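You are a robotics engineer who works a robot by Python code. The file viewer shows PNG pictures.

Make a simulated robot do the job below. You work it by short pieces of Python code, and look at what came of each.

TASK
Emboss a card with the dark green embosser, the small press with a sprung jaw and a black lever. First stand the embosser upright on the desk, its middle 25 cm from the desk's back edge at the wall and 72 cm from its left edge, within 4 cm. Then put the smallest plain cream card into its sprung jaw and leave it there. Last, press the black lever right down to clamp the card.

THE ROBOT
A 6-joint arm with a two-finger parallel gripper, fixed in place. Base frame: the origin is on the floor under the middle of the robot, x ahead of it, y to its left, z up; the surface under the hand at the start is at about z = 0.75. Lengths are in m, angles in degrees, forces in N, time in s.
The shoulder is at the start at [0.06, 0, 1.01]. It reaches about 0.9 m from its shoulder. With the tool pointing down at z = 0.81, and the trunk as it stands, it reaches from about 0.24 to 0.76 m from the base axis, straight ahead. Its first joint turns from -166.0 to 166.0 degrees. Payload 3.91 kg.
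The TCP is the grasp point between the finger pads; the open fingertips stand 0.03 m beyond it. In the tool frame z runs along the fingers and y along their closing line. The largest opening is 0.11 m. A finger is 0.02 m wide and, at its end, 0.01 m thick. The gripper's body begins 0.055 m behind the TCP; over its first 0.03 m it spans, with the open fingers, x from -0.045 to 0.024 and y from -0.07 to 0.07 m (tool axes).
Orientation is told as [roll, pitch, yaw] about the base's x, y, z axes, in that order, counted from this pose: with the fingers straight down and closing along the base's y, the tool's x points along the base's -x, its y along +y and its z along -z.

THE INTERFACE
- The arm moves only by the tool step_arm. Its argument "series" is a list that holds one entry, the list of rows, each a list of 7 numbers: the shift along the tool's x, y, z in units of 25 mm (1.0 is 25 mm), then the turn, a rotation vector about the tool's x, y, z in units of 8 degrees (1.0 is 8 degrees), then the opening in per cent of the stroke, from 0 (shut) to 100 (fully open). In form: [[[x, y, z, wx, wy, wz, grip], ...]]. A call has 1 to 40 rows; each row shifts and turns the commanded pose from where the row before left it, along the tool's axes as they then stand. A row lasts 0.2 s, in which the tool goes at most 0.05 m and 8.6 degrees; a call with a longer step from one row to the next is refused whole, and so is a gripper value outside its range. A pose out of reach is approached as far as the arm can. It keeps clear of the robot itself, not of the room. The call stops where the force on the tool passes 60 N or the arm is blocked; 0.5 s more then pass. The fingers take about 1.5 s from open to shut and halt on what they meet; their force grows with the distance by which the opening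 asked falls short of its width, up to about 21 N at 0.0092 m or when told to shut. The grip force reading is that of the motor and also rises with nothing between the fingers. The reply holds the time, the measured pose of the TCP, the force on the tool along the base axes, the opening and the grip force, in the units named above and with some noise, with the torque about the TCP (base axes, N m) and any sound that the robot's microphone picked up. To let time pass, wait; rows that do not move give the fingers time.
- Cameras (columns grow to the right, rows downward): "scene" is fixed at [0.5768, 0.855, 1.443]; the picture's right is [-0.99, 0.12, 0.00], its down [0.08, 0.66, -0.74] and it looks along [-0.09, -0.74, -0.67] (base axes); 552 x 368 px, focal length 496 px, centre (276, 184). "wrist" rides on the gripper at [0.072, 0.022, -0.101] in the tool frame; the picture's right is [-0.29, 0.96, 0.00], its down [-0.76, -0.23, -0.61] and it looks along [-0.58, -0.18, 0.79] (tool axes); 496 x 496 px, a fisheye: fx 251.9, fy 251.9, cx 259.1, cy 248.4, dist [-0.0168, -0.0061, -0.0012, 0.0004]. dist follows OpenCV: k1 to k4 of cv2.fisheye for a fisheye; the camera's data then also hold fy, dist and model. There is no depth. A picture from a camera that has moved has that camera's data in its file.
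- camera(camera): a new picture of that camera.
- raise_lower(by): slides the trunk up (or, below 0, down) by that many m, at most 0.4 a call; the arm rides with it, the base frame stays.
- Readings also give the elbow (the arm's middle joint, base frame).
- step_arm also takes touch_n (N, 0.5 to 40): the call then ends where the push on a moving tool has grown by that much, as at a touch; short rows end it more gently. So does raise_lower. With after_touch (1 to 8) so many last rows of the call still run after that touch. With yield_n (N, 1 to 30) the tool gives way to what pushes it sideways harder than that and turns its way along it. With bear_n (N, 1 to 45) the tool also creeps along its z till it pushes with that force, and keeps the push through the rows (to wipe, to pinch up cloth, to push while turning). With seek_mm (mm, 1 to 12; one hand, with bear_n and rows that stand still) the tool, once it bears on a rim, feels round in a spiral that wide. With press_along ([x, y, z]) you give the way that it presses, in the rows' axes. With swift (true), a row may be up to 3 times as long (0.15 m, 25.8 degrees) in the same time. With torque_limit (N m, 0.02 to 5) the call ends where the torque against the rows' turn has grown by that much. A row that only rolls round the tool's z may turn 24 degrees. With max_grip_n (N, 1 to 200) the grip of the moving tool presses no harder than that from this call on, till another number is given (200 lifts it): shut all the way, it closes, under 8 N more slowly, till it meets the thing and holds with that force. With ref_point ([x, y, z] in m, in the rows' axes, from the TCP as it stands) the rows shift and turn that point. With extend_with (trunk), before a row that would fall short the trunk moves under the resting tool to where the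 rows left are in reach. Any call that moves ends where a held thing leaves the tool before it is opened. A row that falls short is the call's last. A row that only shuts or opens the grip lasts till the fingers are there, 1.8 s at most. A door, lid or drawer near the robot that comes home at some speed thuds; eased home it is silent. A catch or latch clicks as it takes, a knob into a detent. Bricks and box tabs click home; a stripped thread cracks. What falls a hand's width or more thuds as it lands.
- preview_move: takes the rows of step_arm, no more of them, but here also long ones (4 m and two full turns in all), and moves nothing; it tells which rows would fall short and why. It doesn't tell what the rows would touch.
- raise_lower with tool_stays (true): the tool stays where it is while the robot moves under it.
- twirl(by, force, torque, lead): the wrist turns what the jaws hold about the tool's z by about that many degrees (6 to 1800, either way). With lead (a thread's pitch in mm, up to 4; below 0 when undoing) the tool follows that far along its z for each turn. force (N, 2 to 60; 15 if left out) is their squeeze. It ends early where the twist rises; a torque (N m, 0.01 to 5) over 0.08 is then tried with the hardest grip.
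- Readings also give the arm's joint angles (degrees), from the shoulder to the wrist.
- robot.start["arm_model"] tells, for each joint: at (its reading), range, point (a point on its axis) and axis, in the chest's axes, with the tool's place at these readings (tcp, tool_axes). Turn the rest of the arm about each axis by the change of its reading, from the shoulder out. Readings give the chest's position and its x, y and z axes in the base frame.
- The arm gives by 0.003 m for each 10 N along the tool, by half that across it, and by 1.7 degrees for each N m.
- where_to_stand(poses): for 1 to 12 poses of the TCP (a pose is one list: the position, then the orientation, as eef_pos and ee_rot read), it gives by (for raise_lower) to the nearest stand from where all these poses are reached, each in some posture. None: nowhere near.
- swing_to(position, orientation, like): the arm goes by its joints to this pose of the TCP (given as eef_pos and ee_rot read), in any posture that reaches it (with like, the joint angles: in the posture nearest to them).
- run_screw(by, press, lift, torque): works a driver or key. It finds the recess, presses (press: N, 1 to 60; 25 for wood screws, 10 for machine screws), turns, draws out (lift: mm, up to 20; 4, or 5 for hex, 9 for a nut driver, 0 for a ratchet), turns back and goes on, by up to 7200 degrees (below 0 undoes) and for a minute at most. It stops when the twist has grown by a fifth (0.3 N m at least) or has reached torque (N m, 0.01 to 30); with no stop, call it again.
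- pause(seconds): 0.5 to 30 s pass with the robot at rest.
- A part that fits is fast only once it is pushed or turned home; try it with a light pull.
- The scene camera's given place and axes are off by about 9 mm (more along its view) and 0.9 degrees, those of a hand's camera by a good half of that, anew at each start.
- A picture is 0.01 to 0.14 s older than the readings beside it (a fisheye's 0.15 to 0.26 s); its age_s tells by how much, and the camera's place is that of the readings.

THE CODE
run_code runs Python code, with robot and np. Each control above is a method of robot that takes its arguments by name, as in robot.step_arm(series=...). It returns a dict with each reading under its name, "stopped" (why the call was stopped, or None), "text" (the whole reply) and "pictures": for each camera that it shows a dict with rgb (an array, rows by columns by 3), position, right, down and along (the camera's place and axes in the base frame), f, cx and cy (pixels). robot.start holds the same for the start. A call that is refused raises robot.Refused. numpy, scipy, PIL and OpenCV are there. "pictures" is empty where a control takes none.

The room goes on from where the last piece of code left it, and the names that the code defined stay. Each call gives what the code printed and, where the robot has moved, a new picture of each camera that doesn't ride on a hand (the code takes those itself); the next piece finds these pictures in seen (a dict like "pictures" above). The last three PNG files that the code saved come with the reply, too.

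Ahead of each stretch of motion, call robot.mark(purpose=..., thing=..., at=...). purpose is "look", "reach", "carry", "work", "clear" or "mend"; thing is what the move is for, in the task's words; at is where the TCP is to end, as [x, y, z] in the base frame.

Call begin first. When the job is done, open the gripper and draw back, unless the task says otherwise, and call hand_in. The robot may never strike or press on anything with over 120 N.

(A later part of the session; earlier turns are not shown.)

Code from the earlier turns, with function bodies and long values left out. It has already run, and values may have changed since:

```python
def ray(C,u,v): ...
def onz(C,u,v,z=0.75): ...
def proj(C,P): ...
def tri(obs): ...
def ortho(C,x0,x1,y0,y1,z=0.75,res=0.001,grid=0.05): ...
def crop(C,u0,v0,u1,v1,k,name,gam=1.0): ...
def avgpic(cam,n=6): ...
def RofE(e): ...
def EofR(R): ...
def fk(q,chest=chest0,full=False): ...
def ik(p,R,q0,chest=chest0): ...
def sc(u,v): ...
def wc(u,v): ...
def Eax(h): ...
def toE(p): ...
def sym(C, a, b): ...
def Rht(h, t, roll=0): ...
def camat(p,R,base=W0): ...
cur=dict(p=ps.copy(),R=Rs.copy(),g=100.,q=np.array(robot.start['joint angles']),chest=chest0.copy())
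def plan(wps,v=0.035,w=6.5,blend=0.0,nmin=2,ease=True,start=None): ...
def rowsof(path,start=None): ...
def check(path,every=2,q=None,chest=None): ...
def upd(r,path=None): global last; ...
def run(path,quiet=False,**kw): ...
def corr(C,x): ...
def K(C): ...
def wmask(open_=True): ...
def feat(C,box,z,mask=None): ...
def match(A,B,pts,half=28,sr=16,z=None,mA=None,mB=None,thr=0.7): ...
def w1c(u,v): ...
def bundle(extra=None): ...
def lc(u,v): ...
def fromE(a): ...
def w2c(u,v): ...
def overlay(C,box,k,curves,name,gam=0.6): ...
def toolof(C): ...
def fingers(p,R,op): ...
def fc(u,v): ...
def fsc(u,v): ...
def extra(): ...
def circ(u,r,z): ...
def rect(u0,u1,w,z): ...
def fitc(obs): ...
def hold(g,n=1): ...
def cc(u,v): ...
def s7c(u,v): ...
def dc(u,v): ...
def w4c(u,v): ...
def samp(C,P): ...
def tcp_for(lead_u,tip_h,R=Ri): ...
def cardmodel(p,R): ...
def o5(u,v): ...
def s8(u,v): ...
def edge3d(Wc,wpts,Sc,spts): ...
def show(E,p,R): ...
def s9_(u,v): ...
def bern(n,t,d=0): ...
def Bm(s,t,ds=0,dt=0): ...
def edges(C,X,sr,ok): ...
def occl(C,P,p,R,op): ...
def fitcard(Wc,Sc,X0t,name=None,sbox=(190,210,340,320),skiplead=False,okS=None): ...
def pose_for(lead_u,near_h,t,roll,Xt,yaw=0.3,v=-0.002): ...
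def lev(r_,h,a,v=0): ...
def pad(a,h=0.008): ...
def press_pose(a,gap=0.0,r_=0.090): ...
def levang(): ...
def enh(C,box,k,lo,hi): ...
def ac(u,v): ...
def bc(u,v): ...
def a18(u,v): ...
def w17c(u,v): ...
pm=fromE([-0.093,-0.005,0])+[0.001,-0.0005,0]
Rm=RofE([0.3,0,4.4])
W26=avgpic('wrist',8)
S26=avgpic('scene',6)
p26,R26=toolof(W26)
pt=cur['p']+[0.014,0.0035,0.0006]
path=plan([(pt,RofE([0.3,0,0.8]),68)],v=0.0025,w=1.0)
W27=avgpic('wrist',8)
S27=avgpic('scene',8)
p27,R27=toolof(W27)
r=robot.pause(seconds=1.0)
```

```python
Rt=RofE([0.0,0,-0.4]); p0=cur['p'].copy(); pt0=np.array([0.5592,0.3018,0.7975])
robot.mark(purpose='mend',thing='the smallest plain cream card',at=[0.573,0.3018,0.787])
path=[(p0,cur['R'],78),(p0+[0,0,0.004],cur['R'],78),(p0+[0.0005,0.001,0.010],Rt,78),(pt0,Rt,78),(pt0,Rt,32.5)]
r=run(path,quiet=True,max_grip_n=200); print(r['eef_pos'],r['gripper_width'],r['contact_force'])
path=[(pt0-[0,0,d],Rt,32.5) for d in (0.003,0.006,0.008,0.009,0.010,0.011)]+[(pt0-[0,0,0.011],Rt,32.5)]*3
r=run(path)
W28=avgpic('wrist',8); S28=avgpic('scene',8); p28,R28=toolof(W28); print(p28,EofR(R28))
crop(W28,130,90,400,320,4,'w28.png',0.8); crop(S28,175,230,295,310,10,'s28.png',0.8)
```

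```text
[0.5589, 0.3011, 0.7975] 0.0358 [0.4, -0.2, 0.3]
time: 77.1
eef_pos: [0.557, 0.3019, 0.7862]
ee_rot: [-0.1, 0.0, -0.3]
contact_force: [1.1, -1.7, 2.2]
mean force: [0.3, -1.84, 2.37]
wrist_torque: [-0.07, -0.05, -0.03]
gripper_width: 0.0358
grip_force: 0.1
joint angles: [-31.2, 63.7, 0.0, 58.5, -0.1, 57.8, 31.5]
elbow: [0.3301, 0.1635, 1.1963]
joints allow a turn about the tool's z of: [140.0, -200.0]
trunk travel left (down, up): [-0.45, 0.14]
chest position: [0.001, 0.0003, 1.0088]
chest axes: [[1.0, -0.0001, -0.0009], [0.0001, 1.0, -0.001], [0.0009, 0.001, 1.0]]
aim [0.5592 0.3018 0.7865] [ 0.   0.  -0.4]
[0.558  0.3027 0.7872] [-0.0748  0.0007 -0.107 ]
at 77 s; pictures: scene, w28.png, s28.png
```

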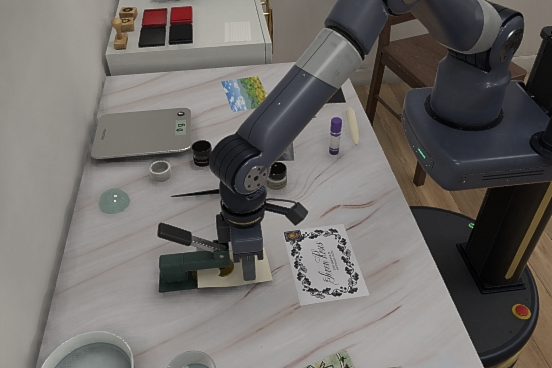

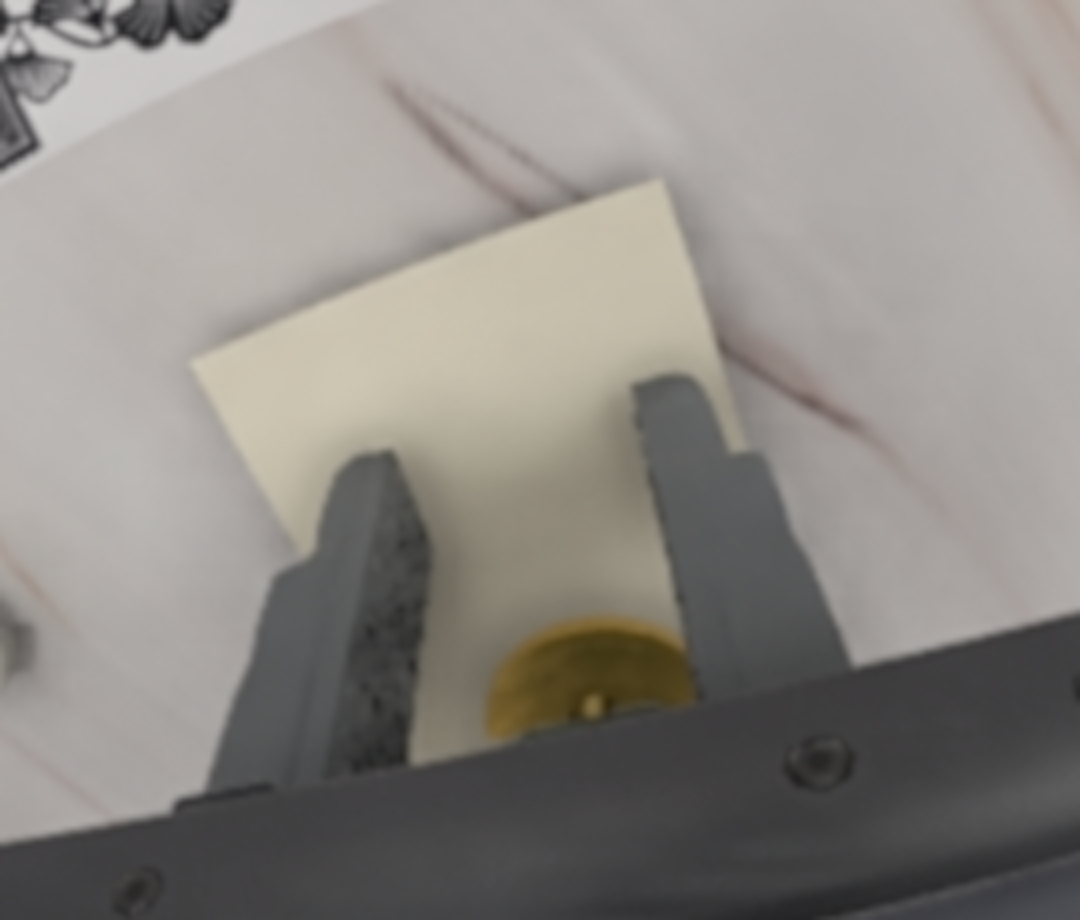

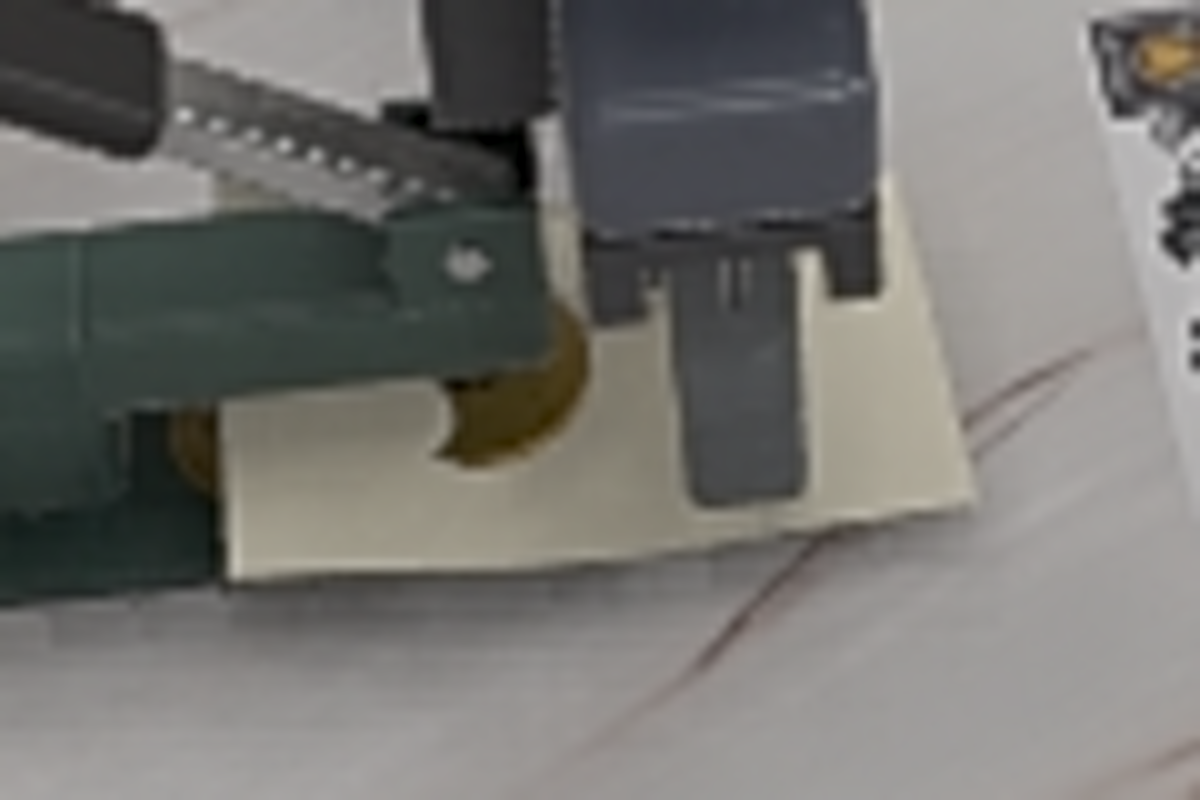

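```python
p0=cur['p'].copy()
path=[(p0+[d,0,0],Rt,32.5) for d in (0.0005,0.002,0.0035,0.005,0.005,0.005)]
r=run(path,bear_n=4.5)
W29=avgpic('wrist',8); S29=avgpic('scene',8); p29,R29=toolof(W29); print(p29,EofR(R29))
crop(W29,130,90,400,320,4,'w29.png',0.8); crop(S29,175,230,295,310,10,'s29.png',0.8)
```

```text
time: 78.5
eef_pos: [0.5611, 0.3021, 0.7874]
ee_rot: [0.0, 0.3, -0.2]
contact_force: [-4.1, -0.4, 4.8]
mean force: [-3.98, -0.19, 4.72]
wrist_torque: [0.07, 0.08, 0.0]
gripper_width: 0.0357
grip_force: 0.2
joint angles: [-31.0, 64.3, 0.0, 57.4, 0.2, 58.6, 31.0]
elbow: [0.3307, 0.1627, 1.1953]
joints allow a turn about the tool's z of: [140.0, -200.0]
trunk travel left (down, up): [-0.45, 0.14]
chest position: [0.0006, 0.0004, 1.0088]
chest axes: [[1.0, 0.0001, -0.0005], [-0.0001, 1.0, -0.0011], [0.0005, 0.0011, 1.0]]
aim [0.5642 0.3018 0.7865] [ 0.   0.  -0.4]
[0.5598 0.3025 0.7886] [-0.134   0.2679 -0.1111]
at 79 s; pictures: scene, w29.png, s29.png
```

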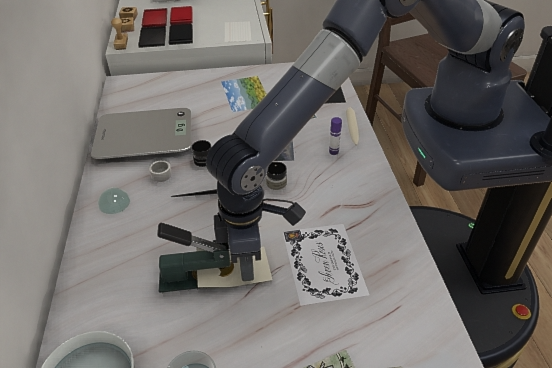

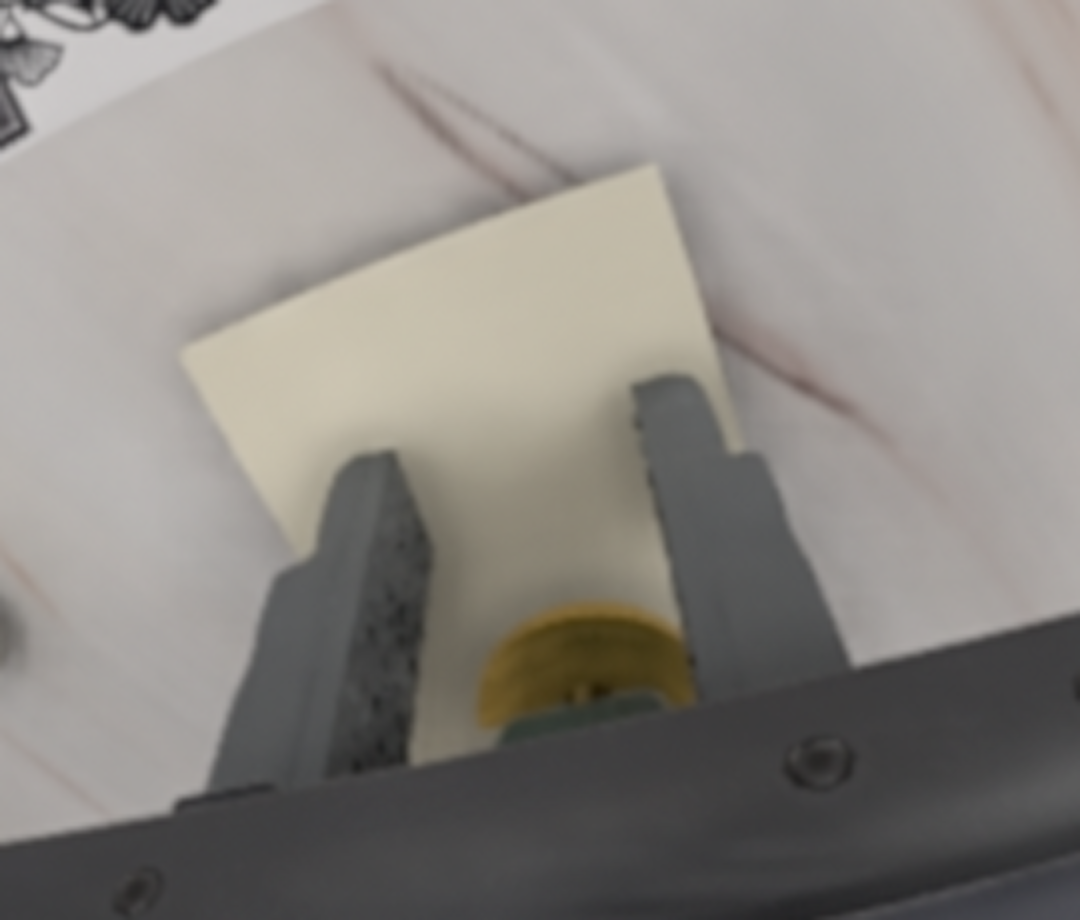

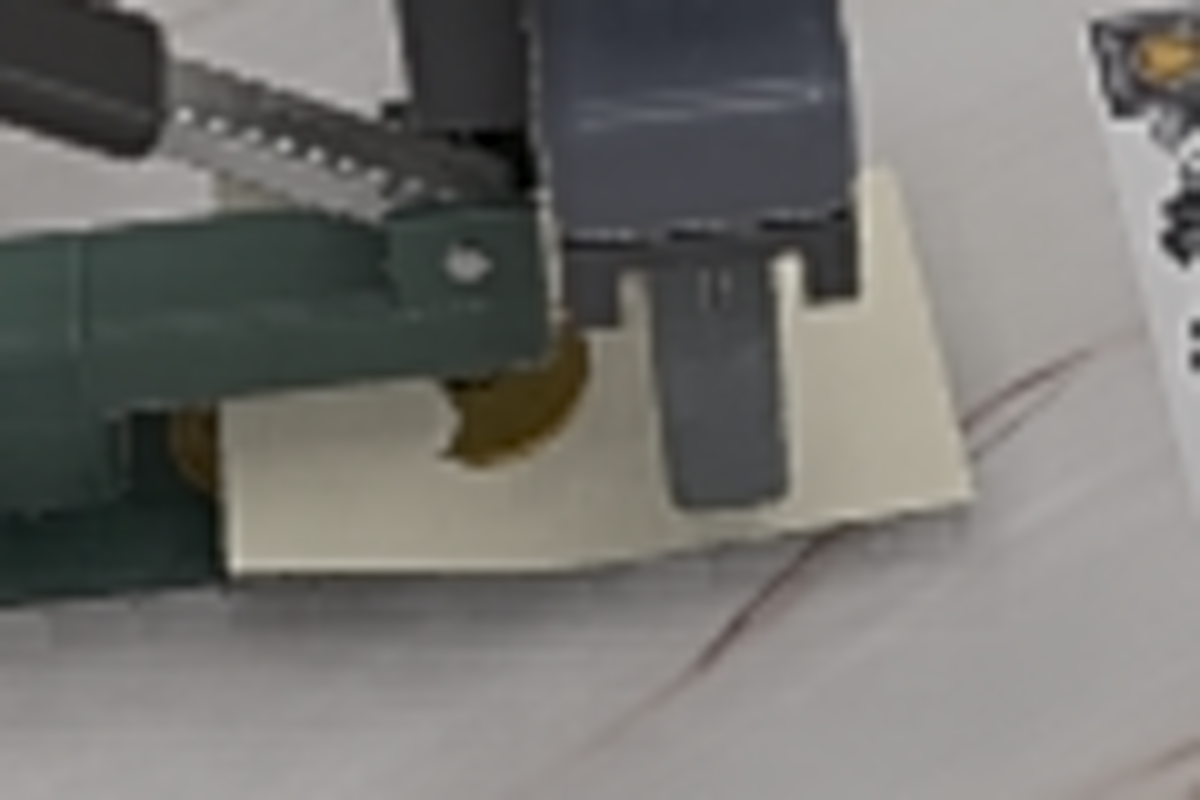

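```python
pend=np.array([0.53,0.30,0.96])
robot.mark(purpose='clear',thing='the smallest plain cream card',at=pend.tolist())
p0=cur['p'].copy()
path=[(p0+[-0.001,0,0.003],Rt,32.5),(p0+[-0.002,0,0.010],Rt,32.5),(p0+[-0.004,0,0.022],Rt,32.5)]
path+=plan([(pend,Rht(0,15),100)],v=0.025,start=dict(p=path[-1][0],R=Rt,g=32.5))[1:]
r=run(path)
S30=avgpic('scene',8); W30=avgpic('wrist',6)
overlay(S30,(135,190,295,310),8,[rect(-0.073,0.073,0.027,0.004)],'s30.png',0.7); crop(W30,110,40,400,320,4,'w30.png',0.8)
```

```text
time: 81.2
eef_pos: [0.5289, 0.3005, 0.9597]
ee_rot: [-0.3, -14.8, -0.1]
contact_force: [-0.6, 0.3, -0.6]
wrist_torque: [-0.01, -0.01, 0.0]
gripper_width: 0.1101
grip_force: 0.0
joint angles: [-35.9, 39.9, 0.0, 71.3, -10.6, 57.2, 40.9]
elbow: [0.2317, 0.1235, 1.3076]
joints allow a turn about the tool's z of: [130.0, -210.0]
trunk travel left (down, up): [-0.45, 0.14]
chest position: [0.0008, 0.0005, 1.0087]
chest axes: [[1.0, 0.0, -0.0007], [0.0, 1.0, -0.0012], [0.0007, 0.0012, 1.0]]
aim [0.53 0.3  0.96] [ -0. -15.   0.]
at 81 s; pictures: scene, s30.png, w30.png
```

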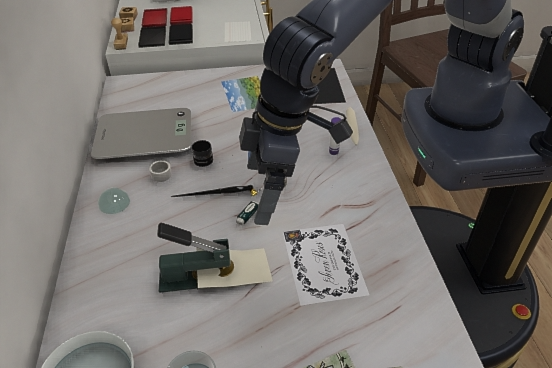

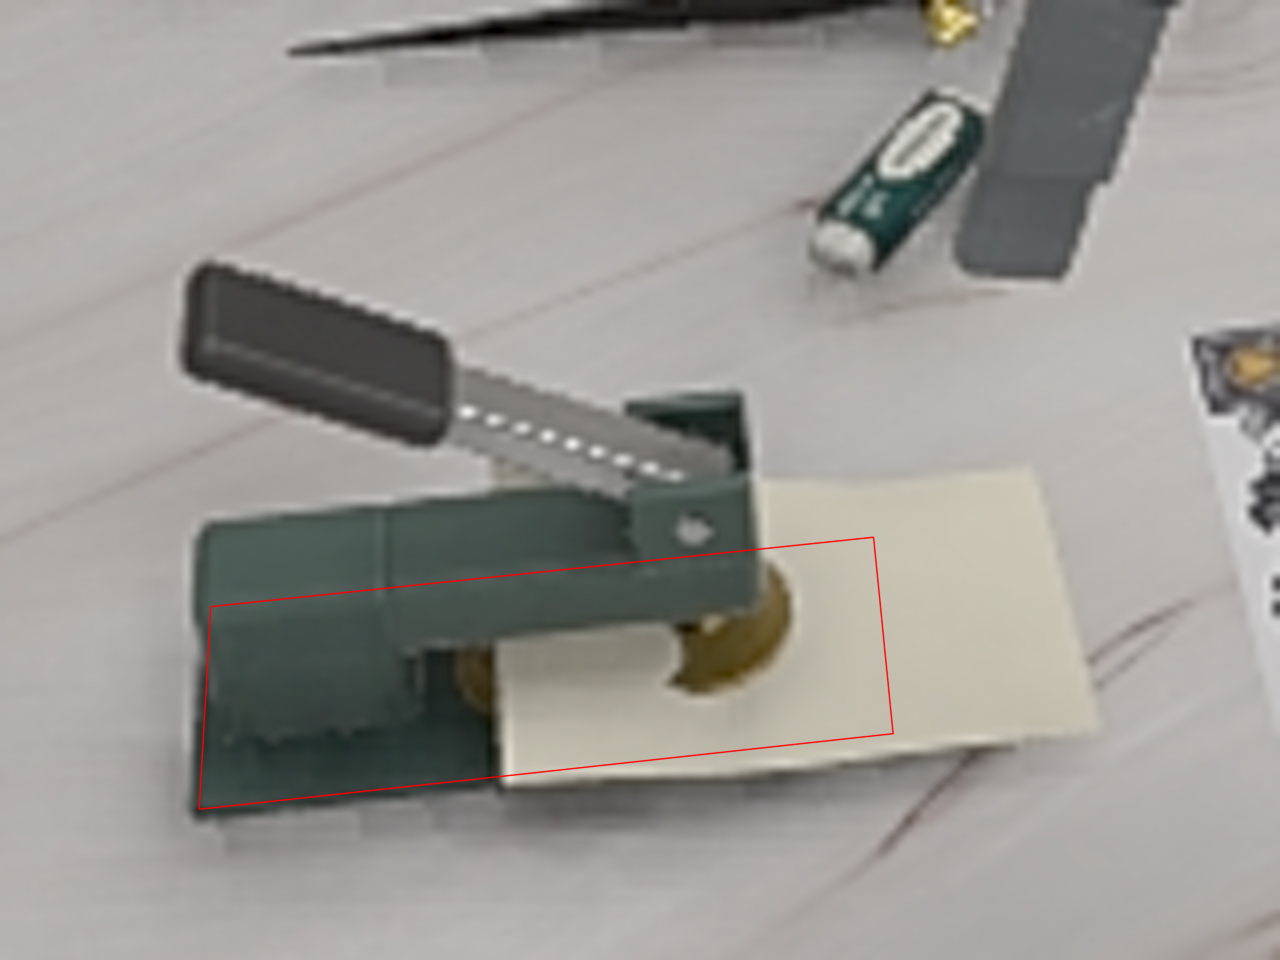

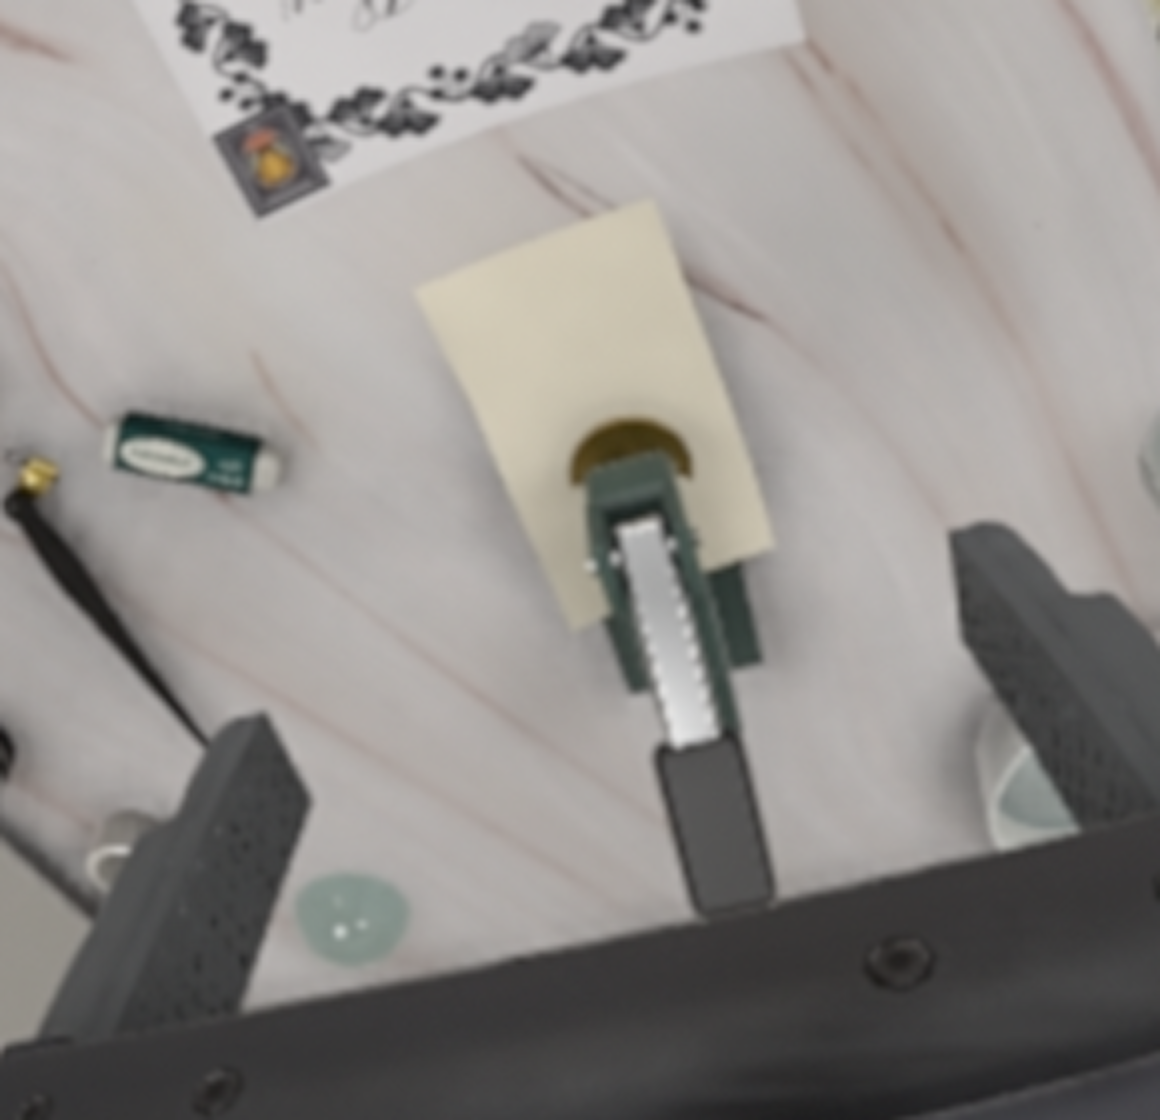

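Request:
hand_in()

```text
Handed in.
```

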